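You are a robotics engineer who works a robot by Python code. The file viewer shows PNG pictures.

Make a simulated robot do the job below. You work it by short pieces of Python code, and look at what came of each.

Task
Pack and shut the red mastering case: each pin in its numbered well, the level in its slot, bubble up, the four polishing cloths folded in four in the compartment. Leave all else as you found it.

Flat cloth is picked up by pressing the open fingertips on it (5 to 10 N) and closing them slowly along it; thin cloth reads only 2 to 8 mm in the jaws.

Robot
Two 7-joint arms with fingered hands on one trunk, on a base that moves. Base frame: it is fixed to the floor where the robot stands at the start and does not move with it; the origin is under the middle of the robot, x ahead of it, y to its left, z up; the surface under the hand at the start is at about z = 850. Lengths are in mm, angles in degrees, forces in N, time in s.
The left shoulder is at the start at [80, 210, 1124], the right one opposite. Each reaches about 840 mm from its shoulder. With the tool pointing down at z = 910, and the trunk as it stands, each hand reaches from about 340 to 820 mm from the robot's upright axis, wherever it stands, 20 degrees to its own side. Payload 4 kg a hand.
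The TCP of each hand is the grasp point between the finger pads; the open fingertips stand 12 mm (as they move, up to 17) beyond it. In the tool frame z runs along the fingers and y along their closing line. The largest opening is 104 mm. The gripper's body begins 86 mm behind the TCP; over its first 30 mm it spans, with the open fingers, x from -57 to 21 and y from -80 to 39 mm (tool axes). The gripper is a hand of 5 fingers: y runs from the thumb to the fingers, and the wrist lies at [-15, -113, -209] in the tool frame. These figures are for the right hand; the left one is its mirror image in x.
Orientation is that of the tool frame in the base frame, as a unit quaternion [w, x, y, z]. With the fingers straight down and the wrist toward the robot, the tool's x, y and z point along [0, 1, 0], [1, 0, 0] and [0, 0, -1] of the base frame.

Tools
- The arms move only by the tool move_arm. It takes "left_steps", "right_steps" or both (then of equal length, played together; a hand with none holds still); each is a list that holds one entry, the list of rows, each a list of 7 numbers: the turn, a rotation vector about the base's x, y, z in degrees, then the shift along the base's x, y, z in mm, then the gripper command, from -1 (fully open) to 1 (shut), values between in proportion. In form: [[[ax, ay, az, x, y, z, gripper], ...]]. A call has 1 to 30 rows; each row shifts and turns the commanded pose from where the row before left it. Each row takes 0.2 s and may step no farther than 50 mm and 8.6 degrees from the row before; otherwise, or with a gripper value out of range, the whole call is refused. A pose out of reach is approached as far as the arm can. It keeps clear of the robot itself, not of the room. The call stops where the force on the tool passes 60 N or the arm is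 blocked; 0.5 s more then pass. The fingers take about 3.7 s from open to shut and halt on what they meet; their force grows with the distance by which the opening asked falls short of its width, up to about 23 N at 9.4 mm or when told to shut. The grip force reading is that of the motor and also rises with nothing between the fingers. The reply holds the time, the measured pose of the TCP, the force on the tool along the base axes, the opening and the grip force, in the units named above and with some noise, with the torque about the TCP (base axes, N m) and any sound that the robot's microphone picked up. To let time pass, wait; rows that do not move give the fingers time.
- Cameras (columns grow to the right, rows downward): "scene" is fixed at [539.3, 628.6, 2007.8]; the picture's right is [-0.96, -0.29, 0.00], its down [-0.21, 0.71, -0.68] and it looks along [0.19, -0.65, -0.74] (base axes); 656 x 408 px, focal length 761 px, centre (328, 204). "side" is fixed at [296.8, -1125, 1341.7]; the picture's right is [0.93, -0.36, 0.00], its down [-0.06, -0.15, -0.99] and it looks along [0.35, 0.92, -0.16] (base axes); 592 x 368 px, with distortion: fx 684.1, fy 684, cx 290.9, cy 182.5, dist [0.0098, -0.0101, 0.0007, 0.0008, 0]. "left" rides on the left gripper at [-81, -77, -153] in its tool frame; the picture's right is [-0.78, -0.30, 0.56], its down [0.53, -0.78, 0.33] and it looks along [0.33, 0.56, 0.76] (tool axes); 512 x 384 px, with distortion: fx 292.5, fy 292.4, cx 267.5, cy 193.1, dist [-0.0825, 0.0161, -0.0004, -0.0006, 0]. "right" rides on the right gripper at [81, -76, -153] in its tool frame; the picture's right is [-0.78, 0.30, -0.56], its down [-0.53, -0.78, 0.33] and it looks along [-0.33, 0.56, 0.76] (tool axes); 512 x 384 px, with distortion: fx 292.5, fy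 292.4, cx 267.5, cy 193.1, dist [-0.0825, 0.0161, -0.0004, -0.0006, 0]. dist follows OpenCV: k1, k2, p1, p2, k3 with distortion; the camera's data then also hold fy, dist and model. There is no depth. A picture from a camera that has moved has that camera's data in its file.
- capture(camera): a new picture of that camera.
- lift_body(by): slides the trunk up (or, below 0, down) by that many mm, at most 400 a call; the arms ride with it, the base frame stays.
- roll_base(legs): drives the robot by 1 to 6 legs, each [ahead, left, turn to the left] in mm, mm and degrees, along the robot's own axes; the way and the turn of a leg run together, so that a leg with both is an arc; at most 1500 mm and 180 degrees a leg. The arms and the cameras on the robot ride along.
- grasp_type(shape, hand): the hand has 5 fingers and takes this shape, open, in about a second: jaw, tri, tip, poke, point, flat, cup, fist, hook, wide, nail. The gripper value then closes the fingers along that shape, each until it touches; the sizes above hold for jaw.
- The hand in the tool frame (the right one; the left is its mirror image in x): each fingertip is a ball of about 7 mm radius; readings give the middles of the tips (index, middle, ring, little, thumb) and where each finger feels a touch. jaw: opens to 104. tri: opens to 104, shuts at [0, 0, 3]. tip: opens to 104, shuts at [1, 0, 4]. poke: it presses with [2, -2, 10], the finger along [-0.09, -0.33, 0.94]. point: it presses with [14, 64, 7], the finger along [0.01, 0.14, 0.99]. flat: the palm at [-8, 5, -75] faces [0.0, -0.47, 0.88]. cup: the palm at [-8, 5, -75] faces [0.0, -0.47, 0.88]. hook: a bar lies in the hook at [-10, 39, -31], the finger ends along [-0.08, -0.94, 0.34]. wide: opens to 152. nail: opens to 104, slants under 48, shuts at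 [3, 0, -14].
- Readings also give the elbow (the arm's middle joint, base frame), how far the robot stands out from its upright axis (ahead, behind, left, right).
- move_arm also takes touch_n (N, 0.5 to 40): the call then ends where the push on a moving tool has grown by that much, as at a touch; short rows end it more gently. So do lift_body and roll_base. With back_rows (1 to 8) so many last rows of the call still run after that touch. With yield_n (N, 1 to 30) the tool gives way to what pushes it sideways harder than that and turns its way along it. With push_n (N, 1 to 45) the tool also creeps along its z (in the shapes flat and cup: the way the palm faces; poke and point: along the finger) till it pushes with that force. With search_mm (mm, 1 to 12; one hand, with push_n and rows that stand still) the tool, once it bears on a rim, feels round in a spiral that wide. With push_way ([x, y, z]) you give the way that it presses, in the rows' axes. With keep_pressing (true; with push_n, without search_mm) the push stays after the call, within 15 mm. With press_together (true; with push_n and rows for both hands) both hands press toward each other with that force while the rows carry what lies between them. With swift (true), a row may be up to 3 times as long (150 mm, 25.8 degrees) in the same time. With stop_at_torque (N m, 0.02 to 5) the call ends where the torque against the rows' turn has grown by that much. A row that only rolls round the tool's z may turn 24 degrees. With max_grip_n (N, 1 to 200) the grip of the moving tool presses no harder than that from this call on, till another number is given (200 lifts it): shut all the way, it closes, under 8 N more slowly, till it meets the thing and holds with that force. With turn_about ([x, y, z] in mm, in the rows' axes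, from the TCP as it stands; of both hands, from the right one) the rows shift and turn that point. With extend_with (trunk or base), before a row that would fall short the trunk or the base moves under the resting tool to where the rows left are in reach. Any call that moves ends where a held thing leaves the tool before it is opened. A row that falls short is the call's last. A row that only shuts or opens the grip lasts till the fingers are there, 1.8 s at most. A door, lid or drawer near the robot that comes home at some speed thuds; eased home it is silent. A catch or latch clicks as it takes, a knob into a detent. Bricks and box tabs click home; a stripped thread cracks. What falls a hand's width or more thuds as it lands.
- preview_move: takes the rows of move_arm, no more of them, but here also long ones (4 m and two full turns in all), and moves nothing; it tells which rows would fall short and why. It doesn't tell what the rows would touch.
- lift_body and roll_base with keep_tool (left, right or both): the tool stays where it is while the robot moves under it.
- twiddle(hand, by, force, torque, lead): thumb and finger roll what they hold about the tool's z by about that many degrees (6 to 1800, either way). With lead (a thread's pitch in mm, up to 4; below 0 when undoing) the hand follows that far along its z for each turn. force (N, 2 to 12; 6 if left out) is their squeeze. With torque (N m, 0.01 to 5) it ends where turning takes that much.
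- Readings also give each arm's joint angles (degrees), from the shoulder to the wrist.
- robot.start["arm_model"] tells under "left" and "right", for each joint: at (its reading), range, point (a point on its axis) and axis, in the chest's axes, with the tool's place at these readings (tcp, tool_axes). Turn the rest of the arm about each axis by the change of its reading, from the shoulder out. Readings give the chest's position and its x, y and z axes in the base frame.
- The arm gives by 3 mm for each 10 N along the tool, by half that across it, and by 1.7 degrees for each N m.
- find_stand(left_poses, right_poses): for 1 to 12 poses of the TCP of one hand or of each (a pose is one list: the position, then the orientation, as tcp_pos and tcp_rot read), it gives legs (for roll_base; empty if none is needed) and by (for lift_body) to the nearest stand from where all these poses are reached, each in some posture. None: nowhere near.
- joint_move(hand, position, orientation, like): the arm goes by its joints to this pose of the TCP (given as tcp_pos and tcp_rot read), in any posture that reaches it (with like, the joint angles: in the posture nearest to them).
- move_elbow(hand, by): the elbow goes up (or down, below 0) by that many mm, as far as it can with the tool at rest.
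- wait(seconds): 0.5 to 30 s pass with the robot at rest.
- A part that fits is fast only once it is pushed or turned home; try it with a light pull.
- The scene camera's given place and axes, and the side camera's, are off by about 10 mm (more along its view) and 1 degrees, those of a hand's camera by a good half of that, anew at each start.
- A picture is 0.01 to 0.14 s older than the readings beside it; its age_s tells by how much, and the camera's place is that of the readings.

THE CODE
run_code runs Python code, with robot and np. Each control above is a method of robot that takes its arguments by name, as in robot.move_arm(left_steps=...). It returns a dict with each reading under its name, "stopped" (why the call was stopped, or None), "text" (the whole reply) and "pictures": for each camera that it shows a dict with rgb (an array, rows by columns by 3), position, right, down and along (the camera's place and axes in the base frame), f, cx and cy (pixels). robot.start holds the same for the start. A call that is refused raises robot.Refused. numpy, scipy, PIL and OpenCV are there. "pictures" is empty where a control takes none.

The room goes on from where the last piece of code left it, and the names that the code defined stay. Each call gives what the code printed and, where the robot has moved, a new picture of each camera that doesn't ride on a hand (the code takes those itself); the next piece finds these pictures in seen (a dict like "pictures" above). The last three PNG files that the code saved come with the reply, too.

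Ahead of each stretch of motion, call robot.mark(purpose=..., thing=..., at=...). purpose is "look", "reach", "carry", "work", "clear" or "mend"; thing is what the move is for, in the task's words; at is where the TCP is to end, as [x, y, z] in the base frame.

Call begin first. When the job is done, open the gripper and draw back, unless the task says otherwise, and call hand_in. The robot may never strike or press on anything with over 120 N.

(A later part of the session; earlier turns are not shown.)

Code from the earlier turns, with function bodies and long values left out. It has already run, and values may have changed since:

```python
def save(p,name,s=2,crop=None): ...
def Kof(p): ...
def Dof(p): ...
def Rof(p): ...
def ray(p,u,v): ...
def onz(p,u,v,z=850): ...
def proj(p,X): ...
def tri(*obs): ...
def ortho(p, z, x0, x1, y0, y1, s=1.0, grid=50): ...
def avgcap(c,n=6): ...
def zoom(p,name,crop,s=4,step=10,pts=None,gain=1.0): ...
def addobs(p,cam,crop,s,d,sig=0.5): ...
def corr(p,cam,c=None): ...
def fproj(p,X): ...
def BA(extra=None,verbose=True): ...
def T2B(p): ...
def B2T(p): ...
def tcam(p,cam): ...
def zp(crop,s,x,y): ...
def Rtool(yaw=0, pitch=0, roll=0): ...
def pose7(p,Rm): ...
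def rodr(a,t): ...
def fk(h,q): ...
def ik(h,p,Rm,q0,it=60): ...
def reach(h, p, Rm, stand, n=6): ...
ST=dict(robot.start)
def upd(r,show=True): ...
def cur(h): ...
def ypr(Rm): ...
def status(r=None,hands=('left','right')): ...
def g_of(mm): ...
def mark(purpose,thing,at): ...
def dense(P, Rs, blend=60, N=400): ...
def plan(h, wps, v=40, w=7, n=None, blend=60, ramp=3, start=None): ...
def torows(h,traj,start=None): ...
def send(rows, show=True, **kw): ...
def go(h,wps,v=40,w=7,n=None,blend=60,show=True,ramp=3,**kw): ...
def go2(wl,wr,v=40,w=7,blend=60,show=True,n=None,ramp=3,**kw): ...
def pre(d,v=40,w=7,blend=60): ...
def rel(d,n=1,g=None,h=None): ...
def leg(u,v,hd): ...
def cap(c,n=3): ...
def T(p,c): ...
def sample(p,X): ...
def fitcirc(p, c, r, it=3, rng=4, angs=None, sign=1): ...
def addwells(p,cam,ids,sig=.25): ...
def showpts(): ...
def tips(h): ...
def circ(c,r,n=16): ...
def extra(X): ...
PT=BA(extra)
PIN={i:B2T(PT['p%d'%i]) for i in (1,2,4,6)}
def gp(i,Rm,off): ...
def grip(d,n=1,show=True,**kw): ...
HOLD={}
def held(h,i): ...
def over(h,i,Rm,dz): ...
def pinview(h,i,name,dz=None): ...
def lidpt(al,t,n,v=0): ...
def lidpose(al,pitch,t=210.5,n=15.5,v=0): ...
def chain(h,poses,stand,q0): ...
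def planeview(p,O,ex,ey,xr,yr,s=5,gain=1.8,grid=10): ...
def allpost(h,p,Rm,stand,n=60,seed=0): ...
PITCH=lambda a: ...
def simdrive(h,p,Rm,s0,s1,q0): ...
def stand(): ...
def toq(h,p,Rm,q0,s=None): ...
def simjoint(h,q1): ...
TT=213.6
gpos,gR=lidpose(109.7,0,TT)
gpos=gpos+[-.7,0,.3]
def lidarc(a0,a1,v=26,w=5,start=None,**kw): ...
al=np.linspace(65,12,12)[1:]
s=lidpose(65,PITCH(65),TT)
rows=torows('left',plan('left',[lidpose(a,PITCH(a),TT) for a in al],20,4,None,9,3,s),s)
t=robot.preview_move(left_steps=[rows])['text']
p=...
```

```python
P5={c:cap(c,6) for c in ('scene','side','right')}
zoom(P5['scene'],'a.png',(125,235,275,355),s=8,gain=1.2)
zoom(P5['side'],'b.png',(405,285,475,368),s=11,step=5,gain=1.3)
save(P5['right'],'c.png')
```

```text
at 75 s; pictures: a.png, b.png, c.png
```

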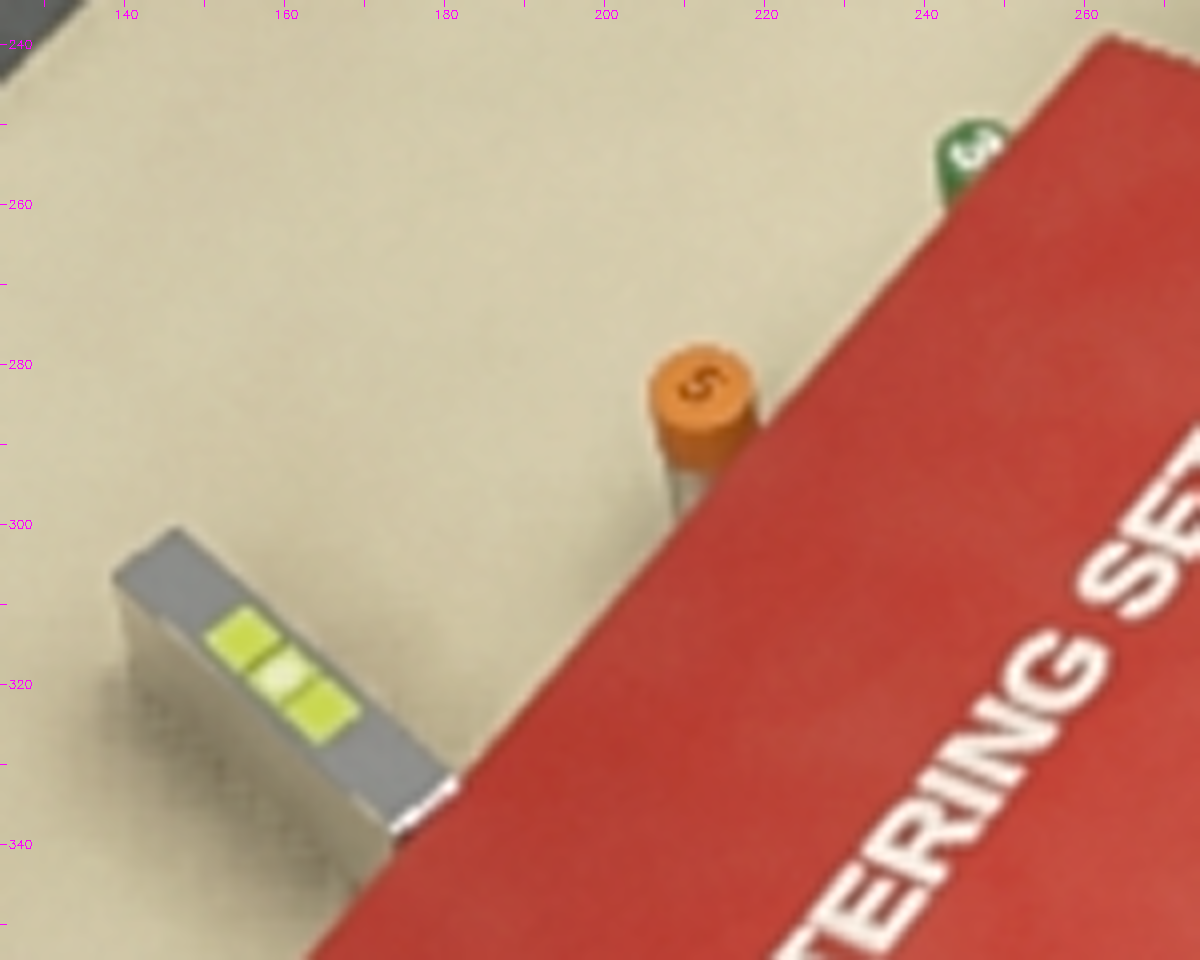

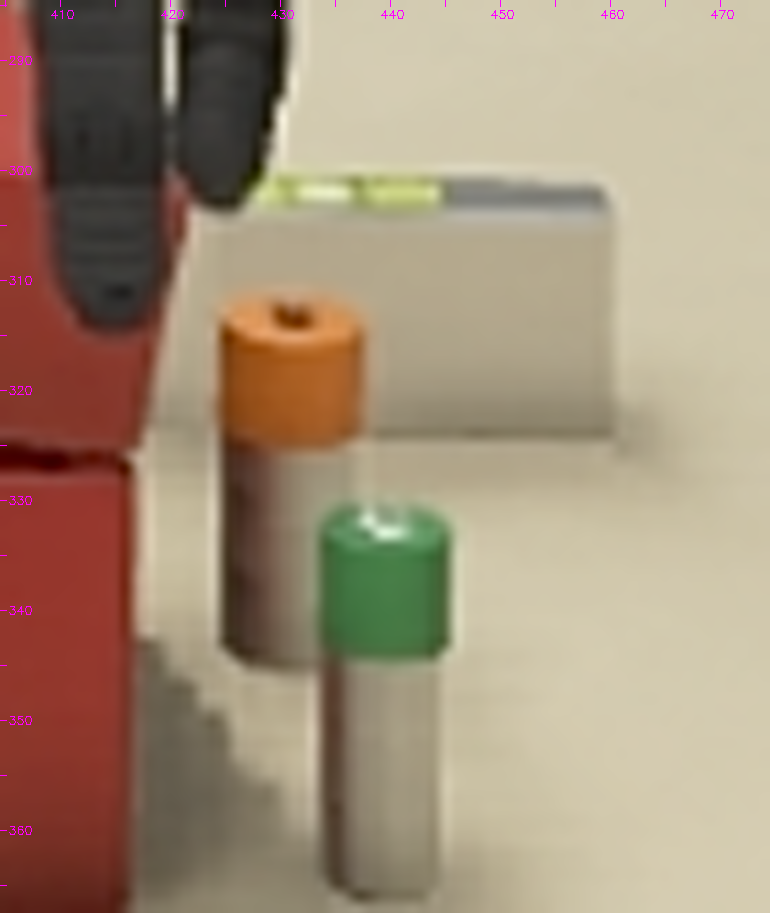

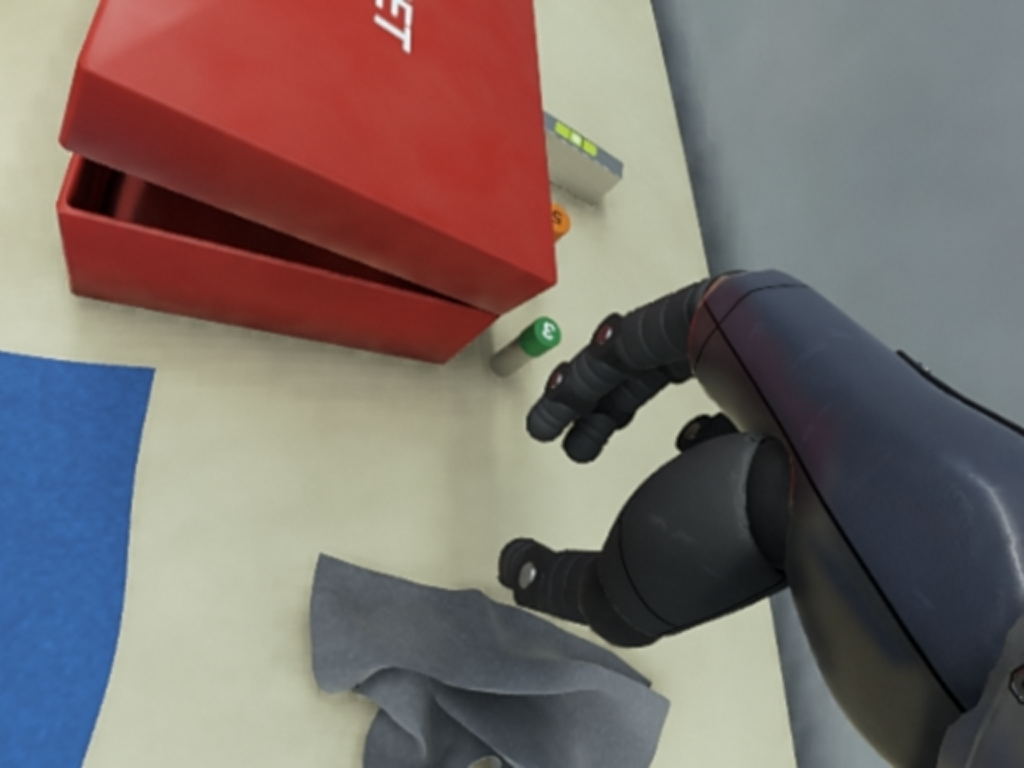

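```python
Sc=T(P5['scene'],'scene');S=T(P5['side'],'side');R5=T(P5['right'],'right')
zs=lambda x,y:zp((125,235),8,x,y);zd=lambda x,y:zp((405,285),11,x,y)
print('p3',tri((Sc,*zs(979,153)),(S,*zd(385,524)),(R5,273,165.3)),onz(Sc,*zs(979,153),906),onz(R5,273,165.3,906))
print('p5',tri((Sc,*zs(701,386)),(S,*zd(292,314))),onz(Sc,*zs(701,386),906))
print('vial',tri((Sc,*zs(282,675)),(S,*zd(323,191)),(R5,287.8,69.3)))
print('corner far right',tri((Sc,*zs(177,525)),(S,*zd(611,211)),(R5,310.3,89)))
zl=895
C=[onz(Sc,*zs(x,y),zl) for x,y in [(177,525),(110,578),(394,838),(463,784)]];print(C,np.mean(C,0),np.linalg.norm(C[0]-C[1]),np.linalg.norm(C[1]-C[2]))
d=(C[0]+C[1]-C[2]-C[3]);print(np.degrees(np.arctan2(d[1],d[0])))
```

```text
p3 (array([937.7,  43. , 905.9]), [0.1, 0.4, 0.4]) [937.6  43.  906. ] [937.2  42.9 906. ]
p5 (array([952. , 132.1, 906.7]), [0.0, 0.0]) [952.3 131.7 906. ]
vial (array([991.3, 235.4, 890.3]), [0.5, 0.3, 0.4])
corner far right (array([1037.3,  216.1,  890.2]), [0.7, 0.9, 1.4])
[array([1035.2,  218.3,  895. ]), array([1038.5,  237.2,  895. ]), array([941.7, 257.6, 895. ]), array([937.6, 239. , 895. ])] [988.3 238.  895. ] 19.22813547598372 98.9602726735734
-11.936527874377399
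at 75 s; pictures: none, as the robot has not moved
```

```python
PIN[3]=np.array([937.5,43.0,906]);PIN[5]=np.array([952.1,131.9,906])
LEV=np.array([991.3,235.4,890.]);SLOT=np.array([735.3,330.1,913.2])
s=stand();print(s)
for zc in (s[3],1310):
    chain('right',[([960,100,980],Rtool(78)),([991,235,884],Rtool(78)),([985,-45,884],Rtool(78)),([952,132,899],Rtool(86)),([875,-45,899],Rtool(60)),([937,43,899],Rtool(88)),([850,-60,1010],Rtool(60)),([863,268,950],Rtool(45)),([799,330,950],Rtool(45)),([780,200,1000],Rtool(20)),([735,330,990],Rtool(0)),([735,330,925],Rtool(0))],(s[0],s[1],s[2],zc),ST['right_joint angles'])
```

```text
(np.float64(329.96028900422834), np.float64(192.38515452146024), 17.1, np.float64(1232.9))
    r [960 100 980] [78. -0.  0.] err 0.0 q [ 43.  61. -47.  63.  75. -89. -55.] elb [ 689. -112. 1079.]
    r [991 235 884] [78. -0.  0.] err 0.1 q [ 22.  60. -49.  42.  72. -69. -58.] elb [ 717.  -21. 1074.]
    r [985 -45 884] [78. -0.  0.] err 0.1 q [ 49.  62. -46.  36.  77. -86. -86.] elb [ 676. -135. 1082.]
    r [952 132 899] [86. -0.  0.] err 0.0 q [ 39.  56. -50.  56.  74. -83. -67.] elb [ 683.  -89. 1054.]
    r [875 -45 899] [60. -0.  0.] err 0.0 q [ 74.  40. -51.  83.  64. -90. -57.] elb [ 552. -148.  996.]
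    r [937  43 899] [88. -0.  0.] err 0.1 q [ 50.  56. -52.  58.  77. -90. -77.] elb [ 658. -129. 1054.]
    r [ 850  -60 1010] [60. -0.  0.] err 0.0 q [  76.   52.  -46.   92.   75. -101.  -45.] elb [ 568. -187. 1036.]
    r [863 268 950] [45. -0.  0.] err 0.0 q [ 32.  47. -61.  95.  36. -79.  12.] elb [ 665.  -57. 1021.]
    r [799 330 950] [45. -0.  0.] err 0.0 q [ 22.  46. -64. 100.  28. -82.  26.] elb [ 671.  -20. 1018.]
    r [ 780  200 1000] [20. -0.  0.] err 0.1 q [  37.   41.  -63.  123.   20. -106.   40.] elb [ 637.  -66. 1001.]
    r [735 330 990] [ 0. -0.  0.] err 0.1 q [   6.   68.  -79.  104.   32. -114.   97.] elb [ 739.   51. 1116.]
    r [735 330 925] [ 0. -0.  0.] err 0.1 q [   8.   61.  -88.  101.   25. -106.  100.] elb [ 727.   37. 1088.]
    r [960 100 980] [78. -0.  0.] err 0.0 q [ 43.  55. -50.  59.  72. -82. -63.] elb [ 671. -103. 1126.]
    r [991 235 884] [78. -0.  0.] err 0.0 q [ 17.  57. -48.  29.  75. -61. -69.] elb [ 710.    0. 1137.]
    r [985 -45 884] [78. -0.  0.] err 0.0 q [ 44.  60. -46.  21.  78. -79. -98.] elb [ 684. -113. 1150.]
    r [952 132 899] [86. -0.  0.] err 0.0 q [ 36.  51. -51.  47.  73. -75. -77.] elb [ 673.  -74. 1113.]
    r [875 -45 899] [60. -0.  0.] err 0.1 q [ 75.  34. -53.  75.  60. -82. -67.] elb [ 536. -126. 1055.]
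    r [937  43 899] [88. -0.  0.] err 0.2 q [ 48.  51. -53.  48.  75. -82. -86.] elb [ 650. -114. 1113.]
    r [ 850  -60 1010] [60. -0.  0.] err 0.2 q [ 80.  42. -52.  90.  68. -95. -55.] elb [ 540. -162. 1080.]
    r [863 268 950] [45. -0.  0.] err 0.0 q [ 34.  36. -63.  90.  29. -69.   6.] elb [ 621.  -50. 1062.]
    r [799 330 950] [45. -0.  0.] err 0.0 q [ 24.  33. -66.  94.  19. -72.  20.] elb [ 620.  -21. 1055.]
    r [ 780  200 1000] [20. -0.  0.] err 0.1 q [ 45.  19. -68. 119.   3. -92.  26.] elb [ 537.  -44. 1025.]
    r [735 330 990] [ 0. -0.  0.] err 0.0 q [  -1.   34.  -60.  100.   -7. -109.   73.] elb [ 624.   50. 1058.]
    r [735 330 925] [ 0. -0.  0.] err 0.1 q [  3.  27. -64.  94. -11. -98.  76.] elb [ 596.   30. 1041.]
at 75 s; pictures: none, as the robot has not moved
```

```python
Rv=Rtool(78.1);gl=np.r_[LEV[:2],887.]
mark('reach','level',gl)
r=go('right',[([965,10,1005],Rtool(75),40),(np.r_[gl[:2],985],Rv),(gl+[0,0,35],)],v=34,blend=50)
def levbox(c,Rm,z): return [np.r_[c[:2],z]+a*49*Rm[:,0]+b*9*Rm[:,1] for a in(-1,1) for b in(-1,1)]
p=cap('right');Q=T(p,'right');zoom(p,'a.png',(130,130,370,340),s=4,pts=np.vstack([proj(Q,levbox(LEV,Rv,890)),proj(Q,levbox(LEV,Rv,850)),proj(Q,[LEV])]),gain=1.3);save(p,'b.png');P6=p
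```

```text
> left_touch: [[-6.8, 2.4, 7.3], [9.1, 1.0, 4.9], -, -, [-0.5, -9.0, 0.5]]
  > right joints allow a turn about the tool's z of: [160.0, -30.0]
t 79.1 base [329.4 193.5] 17.1 chest z 1233.4
  l [690.3 233.1 981.1] [ 0.1 63.1 -0.4] F [ 0.5 -4.8 -1.5] gap 3.0 gf 9.9 elb [315. 517. 951.] q [-94, -16, 15, 106, -97, -63, 95]
  r [991.  235.8 922. ] [78.   0.2 -0.1] F [-0.4  0.5  0. ] gap 36.1 gf 0.0 elb [ 722.  -27. 1082.] q [24, 62, -49, 47, 71, -73, -53]
at 79 s; pictures: scene, side, a.png, b.png
```

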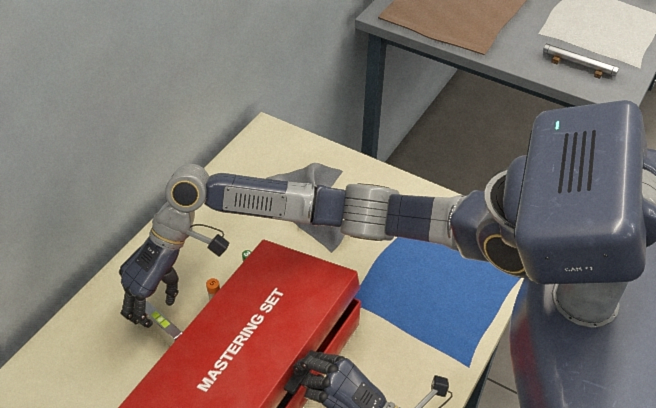

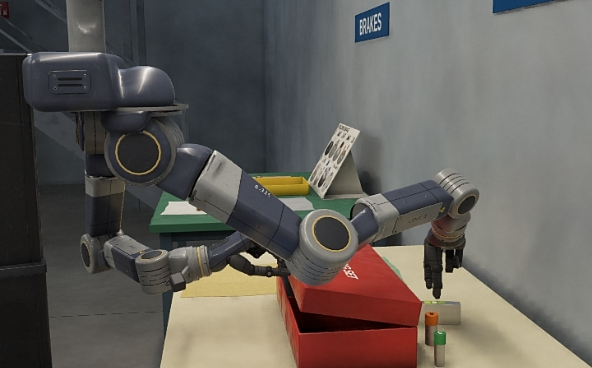

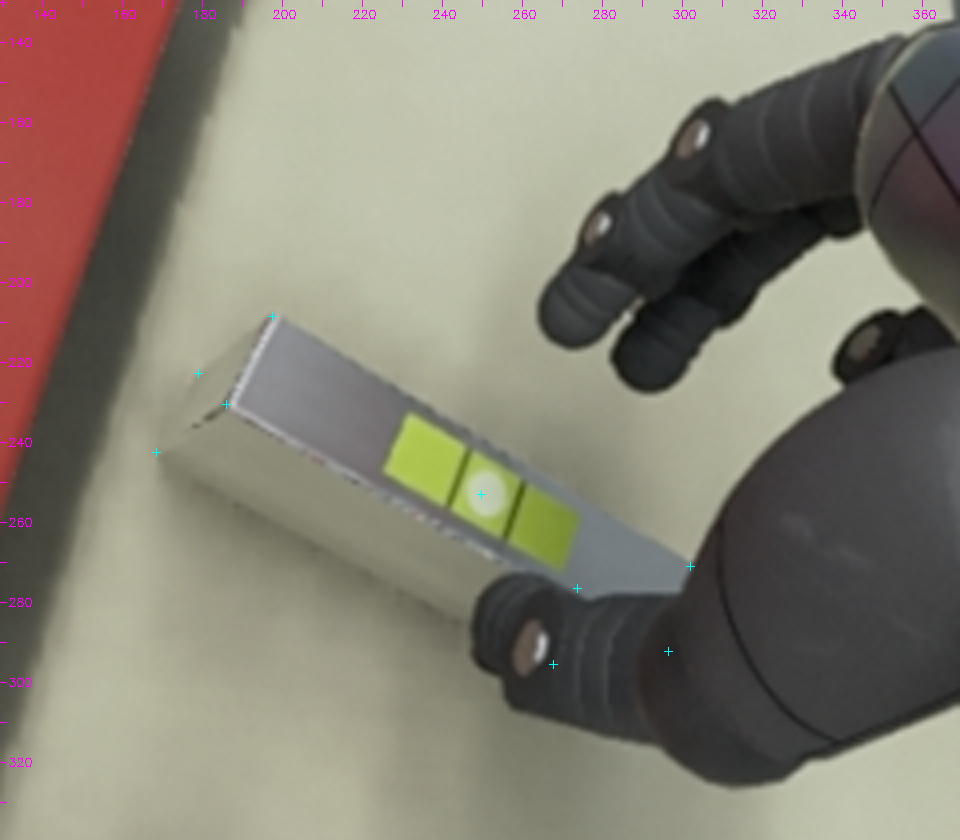

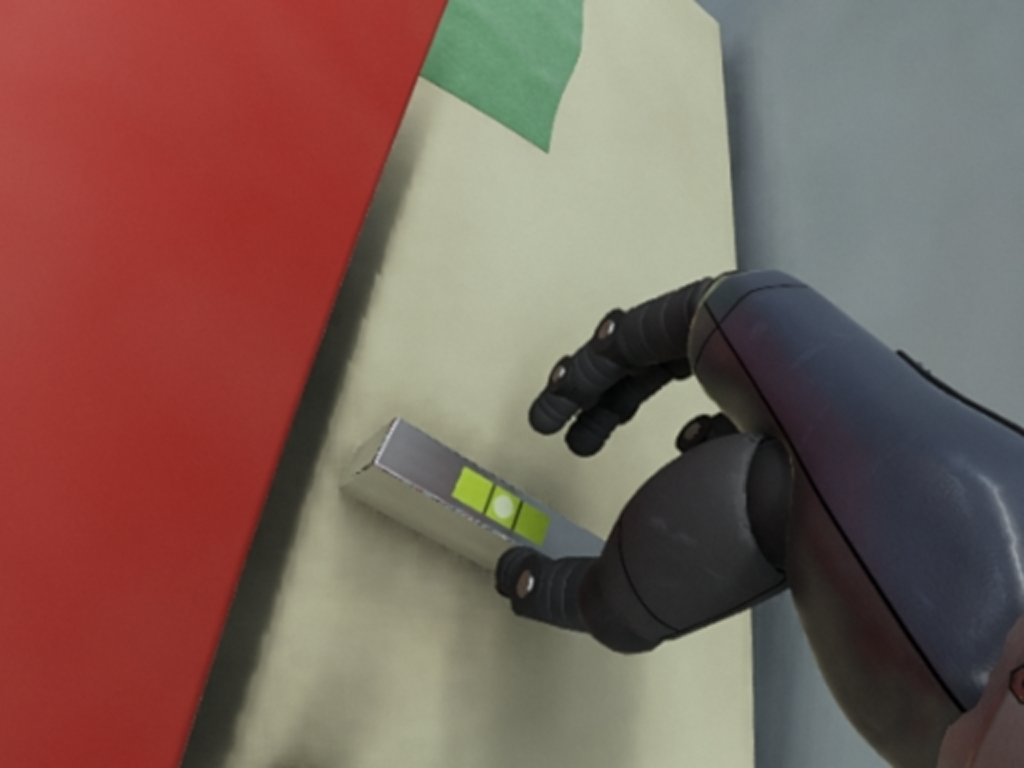

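```python
LEV=LEV+[.6,-.1,0];gl=np.r_[LEV[:2],887.]
r=go('right',[(gl,Rv,34)],v=12,show=False)
r=grip({'right':1.},max_grip_n=12)
tp,Rm=cur('right');HL=Rm.T@(np.r_[LEV[:2],850]-tp);print(HL)
p=cap('right');Q=T(p,'right');zoom(p,'a.png',(130,130,370,340),s=4,pts=np.vstack([proj(Q,levbox(LEV,Rv,890)),proj(Q,levbox(LEV,Rv,850)),proj(Q,[LEV])]),gain=1.3)
p=cap('left');zoom(p,'b.png',(220,180,360,300),s=6,gain=1.5)
```

```text
> left_touch: [[-7.0, 4.4, 8.1], [9.3, 1.1, 4.1], -, -, [0.4, -8.5, 1.2]]
  > right_touch: [[9.5, 9.7, 3.5], [-9.5, 9.4, 2.8], -, -, [-0.5, -10.8, 1.9]]
  > right joints allow a turn about the tool's z of: [150.0, -20.0]
t 83.2 base [329.4 193.5] 17.1 chest z 1233.4
  l [690.4 233.6 981.1] [ 0.1 63.1 -0.4] F [ 0.3 -4.  -1.4] gap 3.7 gf 10.1 elb [315. 517. 951.] q [-94, -16, 15, 106, -97, -63, 95]
  r [992.  235.1 887.2] [78.  -0.4  0. ] F [0.3 0.1 0.1] gap 17.7 gf 12.2 elb [ 717.  -20. 1073.] q [22, 60, -48, 43, 70, -70, -57]
[ 0.1  0.4 37.2]
at 83 s; pictures: scene, side, a.png, b.png
```

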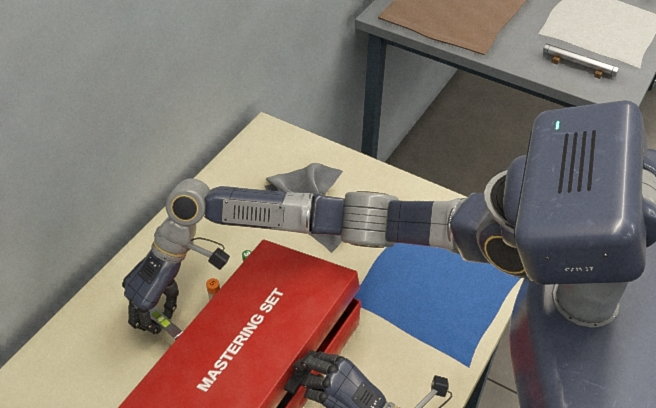

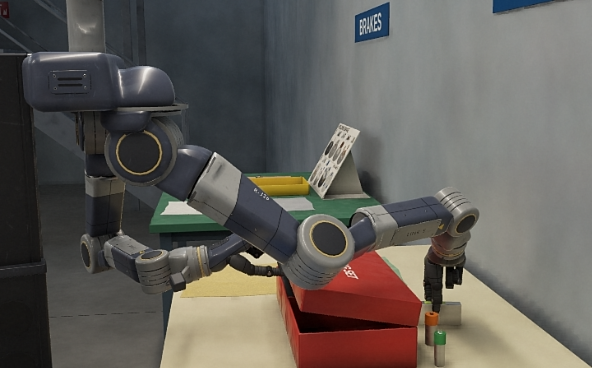

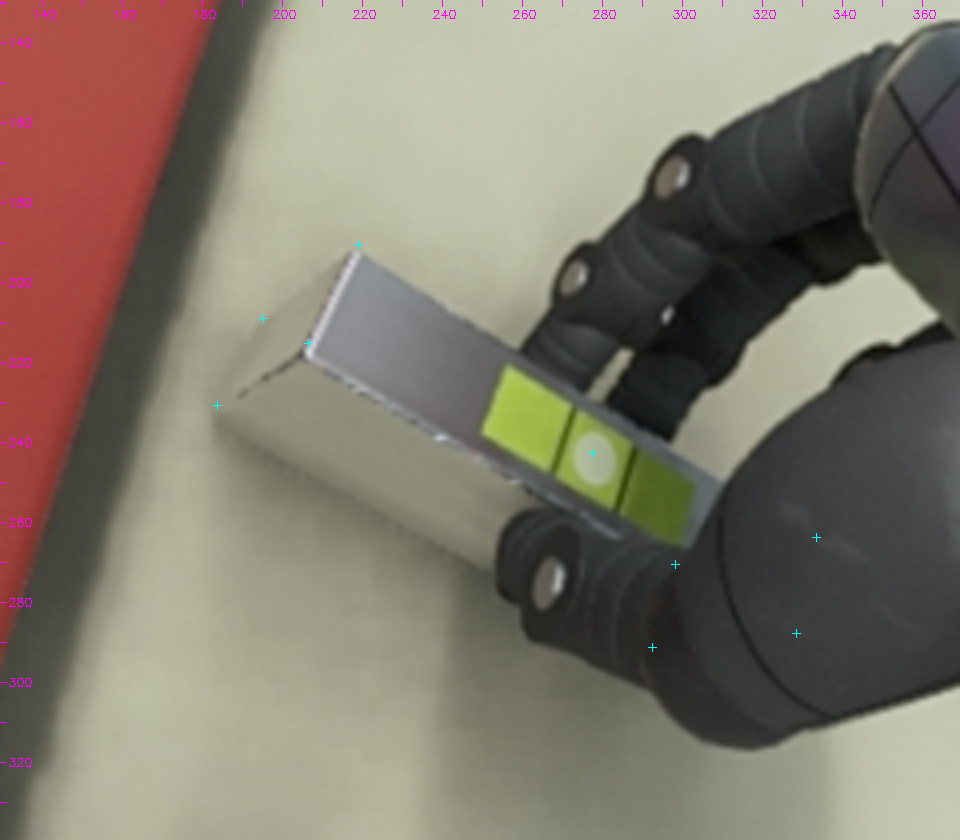

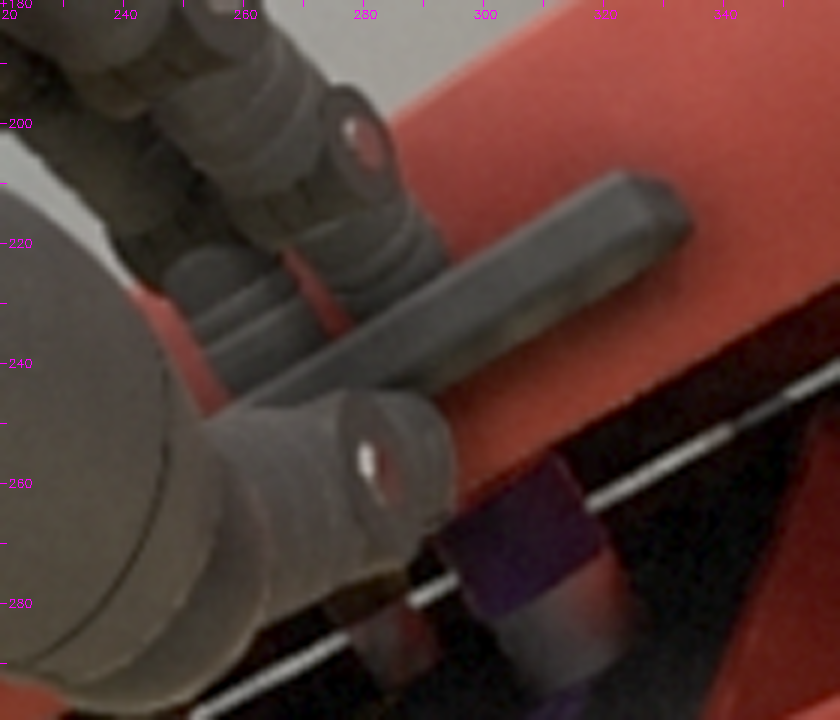

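```python
T1=np.array([985,-45,887.3]);tp,Rm=cur('right')
mark('carry','level',T1)
r=go('right',[(np.r_[tp[:2],965]+[8,0,0],),(np.r_[T1[:2],965]+[8,0,0],),(T1+[0,0,5],)],v=32,blend=45,show=False)
r=send({'right':rel([0,0,T1[2]-.7-cur('right')[0][2]],2,h='right')},touch_n=5)
tp,Rm=cur('right');LEV1=tp+Rm@HL;print(LEV1)
mark('clear','level',T1+[0,0,60])
grip({'right':g_of(32)},show=False)
R5_=Rtool(86);g5=gp(5,R5_,1.5)
mark('reach','pin 5',g5)
r=go('right',[(np.r_[tp[:2],965],None,38),(np.r_[g5[:2],965]+[5,0,0],R5_),(g5+[0,0,30],)],v=32,blend=35)
p=cap('right');Q=T(p,'right');zoom(p,'a.png',(130,130,370,340),s=4,pts=np.vstack([proj(Q,circ(PIN[5],11.5))]),gain=1.3)
```

```text
> left_touch: [[-7.2, 3.6, 8.0], [9.3, 1.3, 4.6], -, -, [0.3, -7.8, 0.8]]
  > right_touch: [[7.8, 9.0, 3.6], [-8.5, 8.5, 2.6], -, -, [-0.3, -10.4, 2.2]]
  > right joints allow a turn about the tool's z of: [210.0, -20.0]
t 87.7 base [329.4 193.5] 17.1 chest z 1233.3
  l [690.4 233.7 981.1] [-0.  63.2 -0.3] F [ 0.2 -3.9 -1.3] gap 3.7 gf 10.0 elb [315. 517. 951.] q [-94, -16, 15, 106, -97, -63, 95]
  r [985.4 -45.  887.1] [78.  -0.4  0. ] F [-0.   0.4 -1.9] gap 17.7 gf 12.4 elb [ 675. -133. 1078.] q [50, 62, -44, 38, 74, -88, -85]
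[985.3 -44.8 849.9]
  > left_touch: [[-6.5, 4.7, 8.3], [8.5, 1.6, 4.0], -, -, [-0.1, -7.6, 1.5]]
  > right joints allow a turn about the tool's z of: [150.0, -60.0]
t 92.1 base [329.4 193.5] 17.1 chest z 1233.5
  l [690.4 233.7 981.1] [ 0.1 63.3 -0.3] F [-0.3 -3.7 -1.1] gap 3.7 gf 10.4 elb [315. 517. 951.] q [-94, -16, 15, 106, -97, -63, 95]
  r [951.9 130.9 929.3] [86.  -0.2 -0. ] F [ 0.2  0.1 -0.6] gap 38.4 gf 0.1 elb [ 688.  -90. 1060.] q [39, 57, -48, 60, 73, -87, -64]
at 92 s; pictures: scene, side, a.png
```

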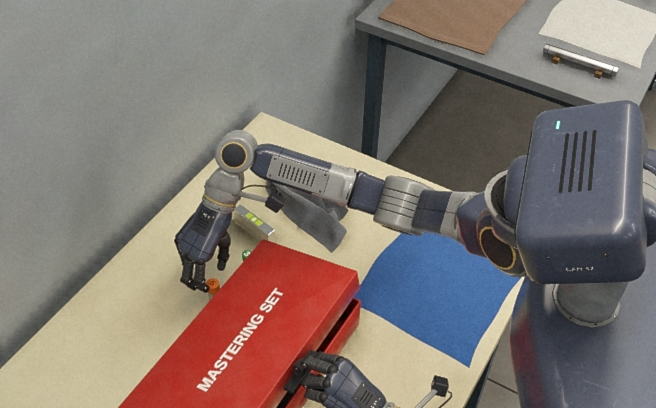

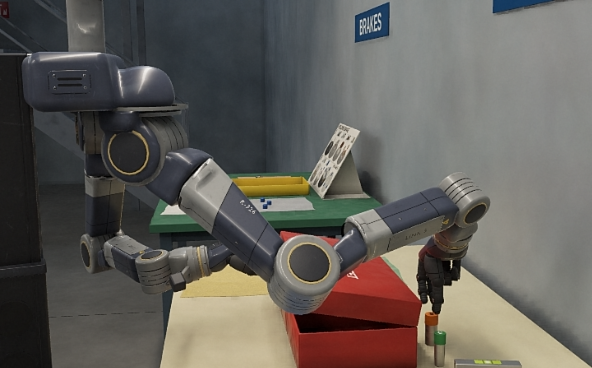

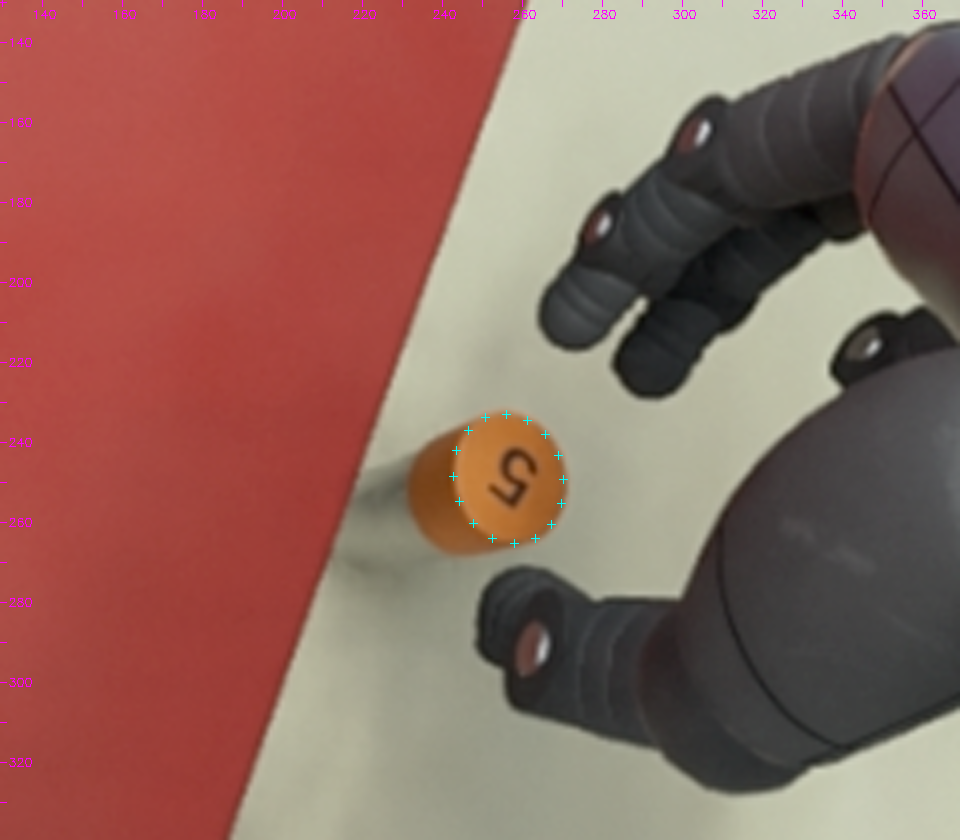

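```python
r=go('right',[(g5+[.3,0,0],)],v=12,show=False)
r=grip({'right':1.},max_grip_n=10);held('right',5)
tp,Rm=cur('right');T2=np.array([868,-38,tp[2]]);R2_=Rtool(60)
mark('carry','pin 5',T2)
r=go('right',[(np.r_[tp[:2],985],),([935,0,985],Rtool(78)),(np.r_[T2[:2],965],R2_),(T2+[0,0,5],)],v=32,blend=35,show=False)
r=send({'right':rel([0,0,T2[2]-.7-cur('right')[0][2]],2,h='right')},touch_n=5)
tp,Rm=cur('right');PIN[5]=tp+Rm@HOLD['right']+[0,0,56];print(PIN[5])
p=cap('right');Q=T(p,'right');zoom(p,'b.png',(190,170,330,320),s=6,pts=np.vstack([proj(Q,circ(PIN[5],11.5)),proj(Q,circ(PIN[5]-[0,0,56],10))]),gain=1.6)
```

```text
> left_touch: [[-6.9, 4.1, 7.8], [9.6, 0.6, 3.8], -, -, [1.1, -8.4, 0.6]]
  > right_touch: [[6.4, 10.0, 3.1], [-5.5, 8.6, 2.5], -, -, [-0.5, -11.8, 2.2]]
  > right joints allow a turn about the tool's z of: [210.0, -50.0]
t 95.7 base [329.4 193.5] 17.1 chest z 1233.5
  l [690.4 233.7 981.1] [ 0.1 63.3 -0.3] F [-0.3 -3.6 -1.2] gap 3.7 gf 10.1 elb [315. 517. 951.] q [-94, -16, 15, 106, -97, -63, 95]
  r [952.4 130.8 899.1] [86.  -0.2 -0. ] F [-0.1  0.5  0.4] gap 19.8 gf 7.2 elb [ 681.  -88. 1052.] q [39, 55, -50, 58, 73, -83, -67]
bottom in tool [ 0.4  1.3 49.1]
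  > left_touch: [[-6.8, 4.3, 7.5], [8.9, 0.5, 4.0], -, -, [0.1, -8.6, 0.9]]
  > right_touch: [[6.6, 9.9, 4.3], [-6.5, 7.7, 4.1], -, -, [-0.9, -11.9, 1.9]]
  > right joints allow a turn about the tool's z of: [140.0, -140.0]
t 99.7 base [329.4 193.5] 17.1 chest z 1233.3
  l [690.4 233.7 981.2] [ 0.1 63.3 -0.3] F [-0.2 -3.5 -1. ] gap 3.7 gf 10.6 elb [315. 517. 951.] q [-94, -16, 15, 106, -97, -63, 95]
  r [868.6 -37.9 899.4] [60.3  0.3 -0. ] F [-1.9 -1.4 -0.7] gap 17.2 gf 10.3 elb [ 548. -137.  989.] q [74, 38, -49, 86, 63, -91, -57]
[869.  -36.4 906.3]
at 100 s; pictures: scene, side, b.png
```

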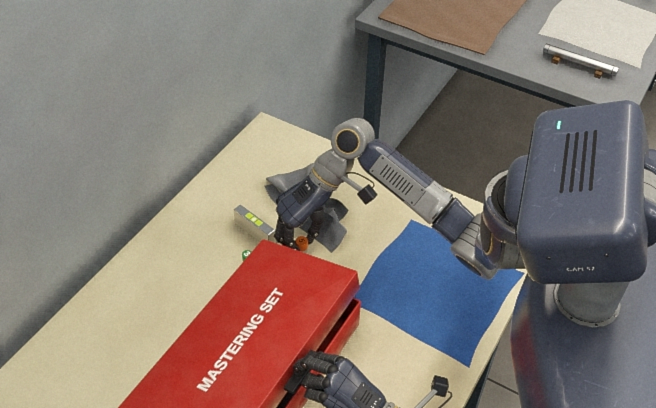

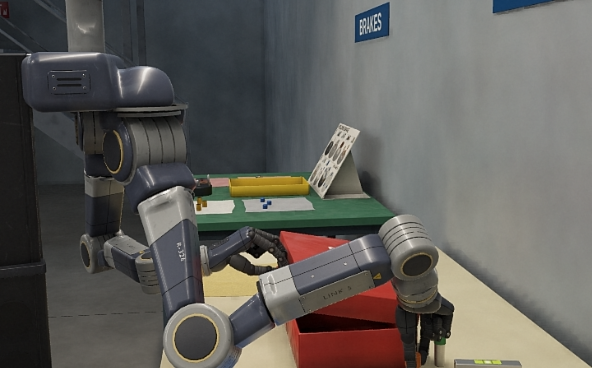

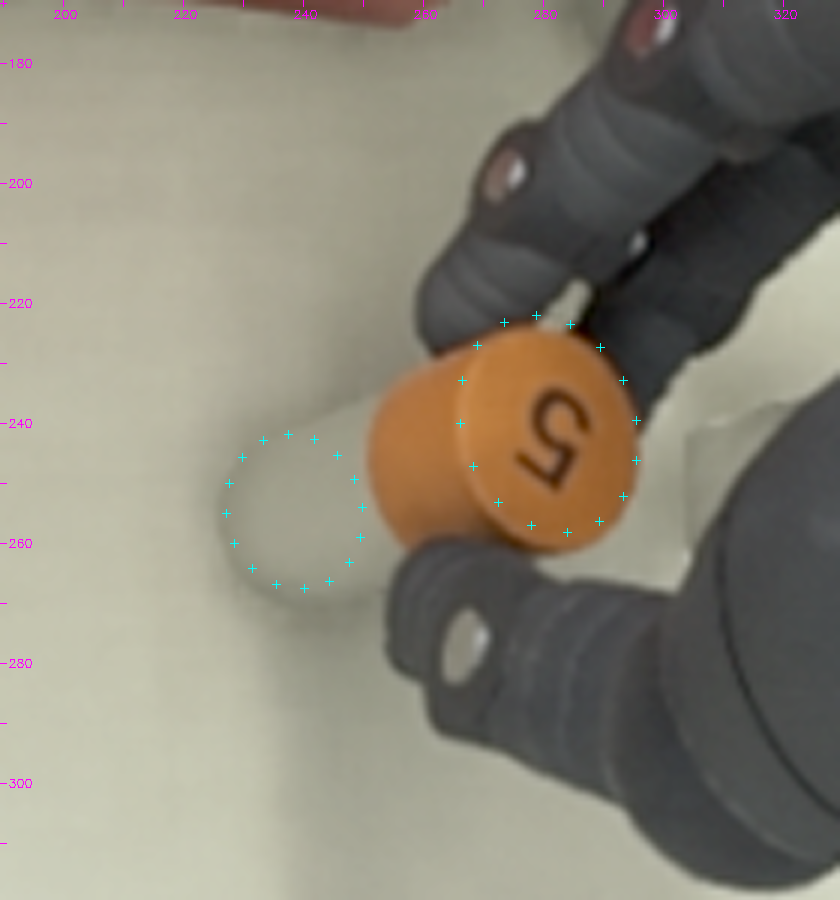

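```python
mark('clear','pin 5',T2+[0,0,60])
grip({'right':g_of(32)},show=False);tp,Rm=cur('right')
R3_=Rtool(88);g3=gp(3,R3_,1.5)
mark('reach','pin 3',g3)
r=go('right',[(np.r_[tp[:2],962],None,34),([942,-15,975],Rtool(82)),(np.r_[g3[:2],962]+[3,0,0],R3_),(g3+[0,0,25],)],v=26,blend=30)
p=cap('right');Q=T(p,'right');zoom(p,'a.png',(130,130,370,340),s=4,pts=np.vstack([proj(Q,circ(PIN[3],9.5))]),gain=1.3)
zoom(cap('side'),'b.png',(380,250,540,368),s=6)
```

```text
> left_touch: [[-7.1, 3.9, 7.5], [8.1, 1.5, 4.9], -, -, [-0.1, -7.4, 0.8]]
  > right joints allow a turn about the tool's z of: [160.0, -90.0]
t 104.1 base [329.4 193.5] 17.1 chest z 1233.0
  l [690.3 233.7 981.1] [ 0.1 63.3 -0.3] F [-0.8 -3.3 -1.3] gap 3.5 gf 9.7 elb [315. 517. 951.] q [-94, -16, 15, 106, -97, -63, 95]
  r [937.7  42.1 924.4] [88.   0.1 -0.2] F [-1.4  0.1 -0.2] gap 34.5 gf 0.1 elb [ 662. -128. 1056.] q [50, 56, -48, 61, 76, -93, -74]
at 104 s; pictures: scene, side, a.png, b.png
```

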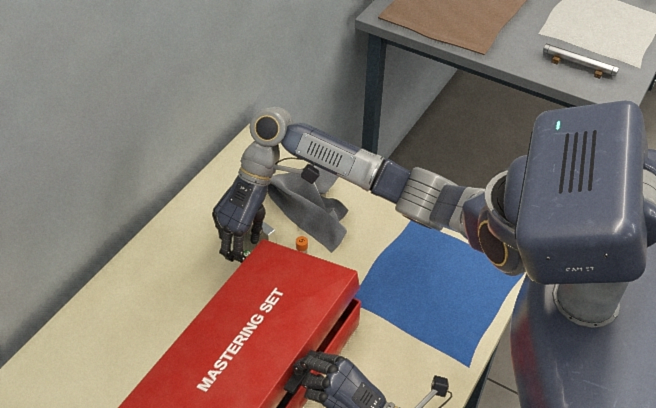

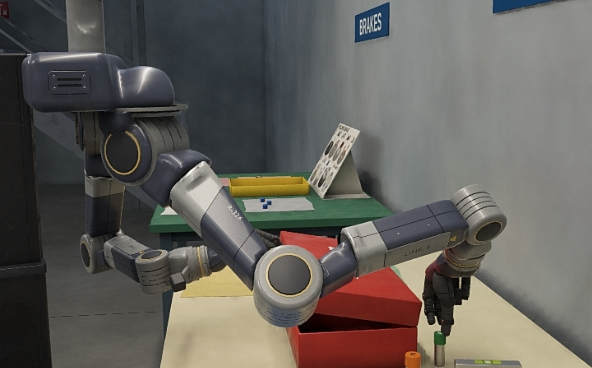

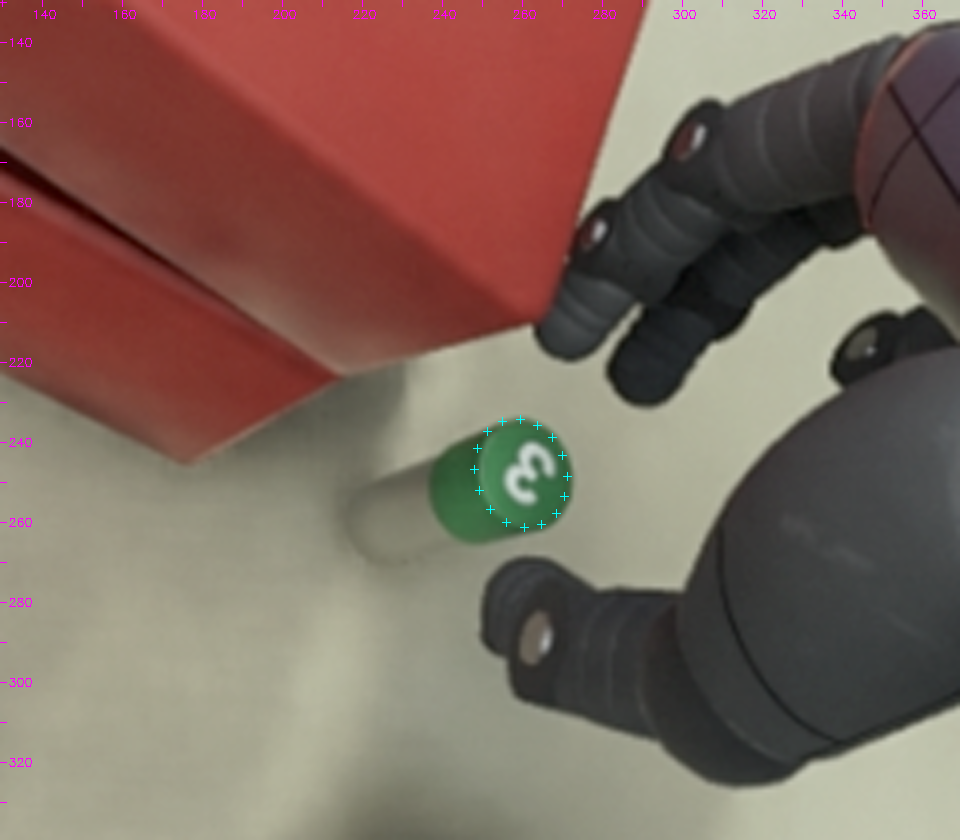

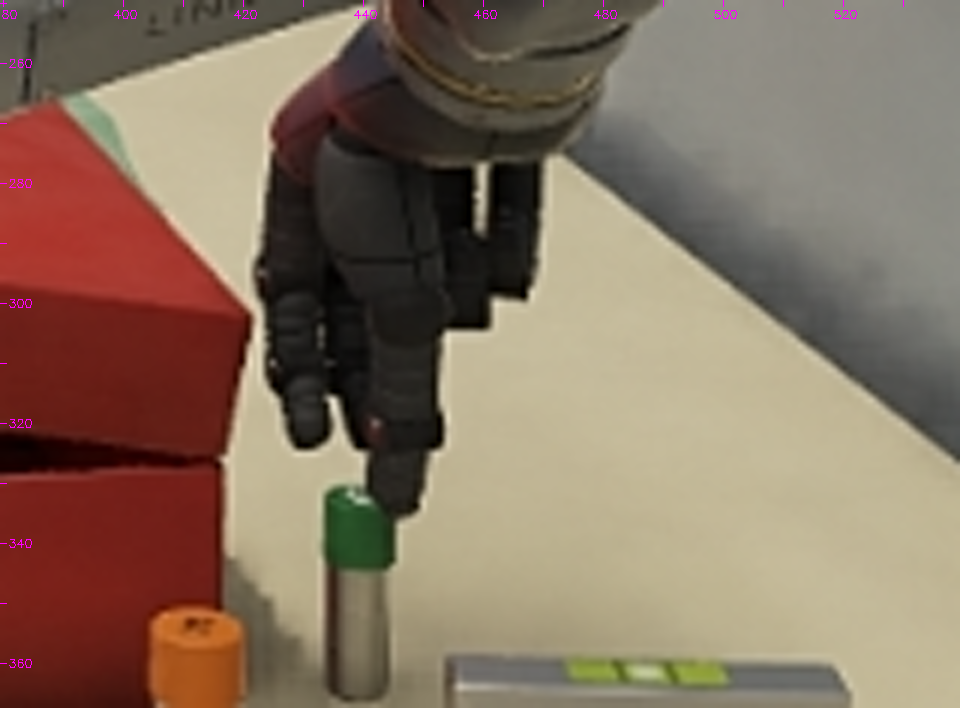

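```python
PIN[3]=PIN[3]+[.8,0,0];g3=gp(3,R3_,1.5)
r=go('right',[(g3,)],v=12,show=False)
r=grip({'right':1.},max_grip_n=10);held('right',3)
p=cap('right');Q=T(p,'right');zoom(p,'b.png',(190,170,330,320),s=6,pts=np.vstack([proj(Q,circ(PIN[3],9.5)),proj(Q,circ(PIN[3]-[0,0,56],8))]),gain=1.6)
tp,Rm=cur('right');W=np.array([860,-55,1005.])
mark('carry','pin 3',W)
r=go('right',[(np.r_[tp[:2],965]+[3,0,0],),([935,-45,995],Rtool(80)),(W,Rtool(55))],v=30,blend=35)
al=np.linspace(12,109.5,21)[1:];s=lidpose(12,PITCH(12),TT)
rows=torows('left',plan('left',[lidpose(a,PITCH(a),TT+np.interp(a,[85,109.5],[0,1.5])) for a in al],22,4,None,9,4,s),s)
t=robot.preview_move(left_steps=[rows])['text'];print(len(rows),t)
```

```text
> left_touch: [[-7.4, 4.0, 8.4], [8.7, 0.8, 4.8], -, -, [-0.5, -7.7, 0.6]]
  > right_touch: [[7.8, 8.7, 4.3], [-6.0, 6.0, 4.5], -, -, [1.2, -10.3, 3.0]]
  > right joints allow a turn about the tool's z of: [260.0, -90.0]
t 107.3 base [329.4 193.5] 17.1 chest z 1233.0
  l [690.4 233.8 981.2] [ 0.1 63.3 -0.3] F [-0.8 -3.1 -1.3] gap 3.2 gf 10.2 elb [315. 517. 951.] q [-94, -16, 15, 106, -97, -63, 95]
  r [937.8  40.5 898.4] [88.   0.1 -0.2] F [-0.4  1.  -0.1] gap 12.9 gf 10.1 elb [ 657. -125. 1048.] q [50, 54, -49, 58, 75, -91, -77]
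bottom in tool [-0.3  2.4 48.4]
  > left_touch: [[-7.2, 3.9, 8.4], [7.9, 1.4, 5.0], -, -, [0.1, -8.2, 0.9]]
  > right_touch: [[6.8, 8.4, 4.1], [-7.1, 6.8, 4.1], -, -, [1.4, -10.4, 2.9]]
  > right joints allow a turn about the tool's z of: [90.0, -140.0]
t 110.2 base [329.4 193.5] 17.1 chest z 1233.2
  l [690.4 233.8 981.2] [ 0.1 63.3 -0.3] F [-1.  -3.  -1.4] gap 3.2 gf 9.9 elb [315. 517. 951.] q [-94, -16, 15, 106, -97, -63, 95]
  r [ 859.6  -54.9 1005.1] [54.8 -0.2  0.3] F [ 0.9  0.2 -2.3] gap 12.9 gf 10.3 elb [ 573. -174. 1027.] q [74, 49, -44, 94, 70, -101, -41]
21 every row is in reach
left fingertips at the last pose, as now bent (base frame): [[1017.0, -32.0, 1117.0], [1022.0, -16.0, 1118.0], [1016.0, 3.0, 1187.0], [1018.0, 15.0, 1192.0], [1001.0, -19.0, 1117.0]]
at 110 s; pictures: scene, side, b.png
```

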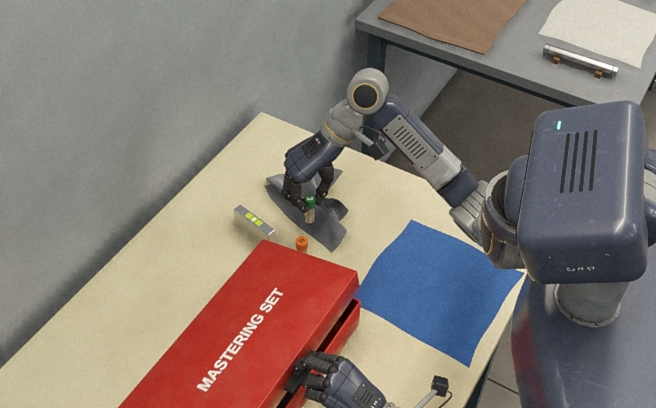

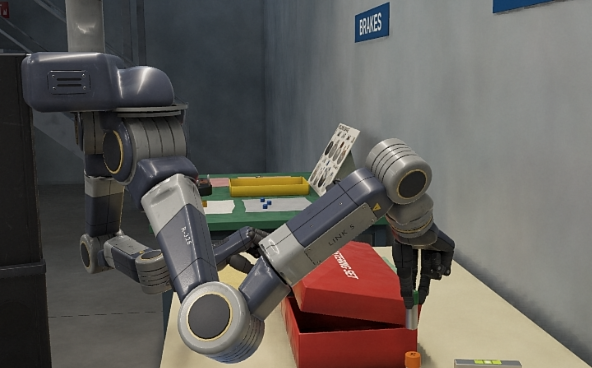

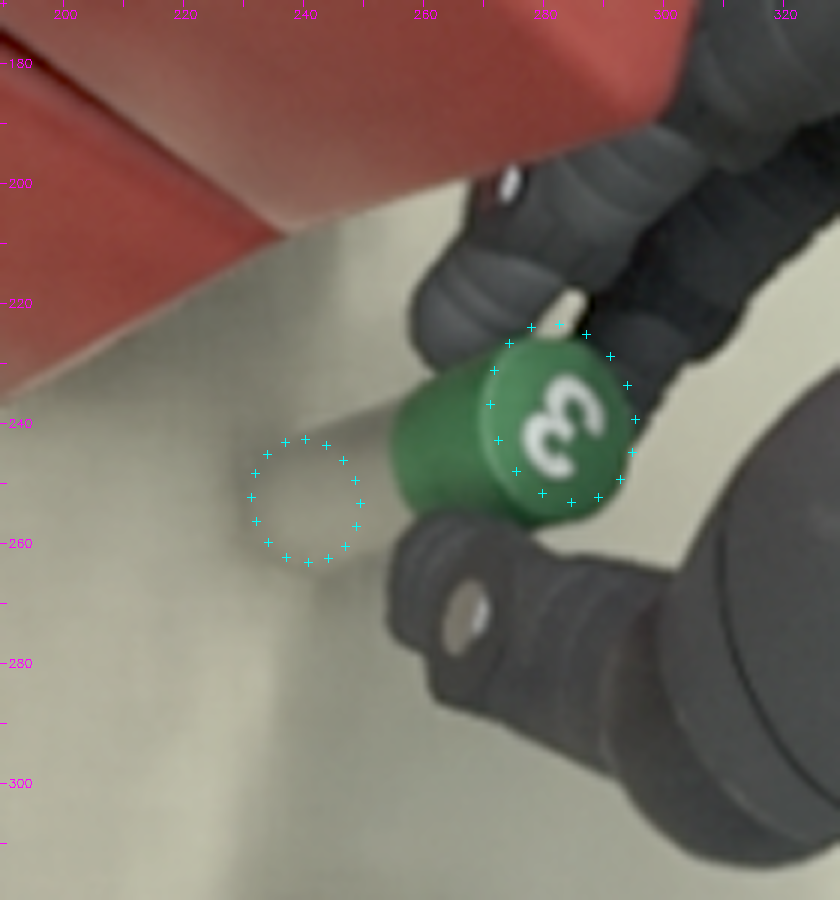

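```python
mark('work','lid of the case',gpos)
r=send({'left':rows})
p=cap('left');zoom(p,'a.png',(170,130,420,350),s=4,gain=1.5)
Q=T(cap('scene'),'scene');zoom(Q,'b.png',(30,150,380,408),s=3,pts=proj(Q,[B2T(PT[n]) for n in('lidFL','lidFR','lidFRt','FR','BR','w3','w6')]))
```

```text
> left_touch: [[-10.7, 4.2, 3.7], [8.9, 4.0, 3.2], -, -, [-2.0, -6.5, 7.3]]
  > right_touch: [[6.3, 7.8, 4.4], [-5.1, 7.7, 3.0], -, -, [0.8, -9.7, 3.5]]
  > left joints allow a turn about the tool's z of: [50.0, -30.0]
t 114.8 base [329.3 193.4] 17.1 chest z 1233.0
  l [ 985.9  234.4 1120.9] [-0.4 -0.3  0.1] F [-1.9  0.3  2.2] gap 3.9 gf 9.9 elb [ 607.  283. 1189.] q [-42, 85, 27, 34, -35, -79, 8]
  r [ 860.3  -54.4 1005. ] [54.9  0.2  0.2] F [ 1.7  0.2 -1.9] gap 12.9 gf 9.9 elb [ 572. -173. 1026.] q [74, 49, -44, 94, 70, -101, -41]
at 115 s; pictures: scene, side, a.png, b.png
```

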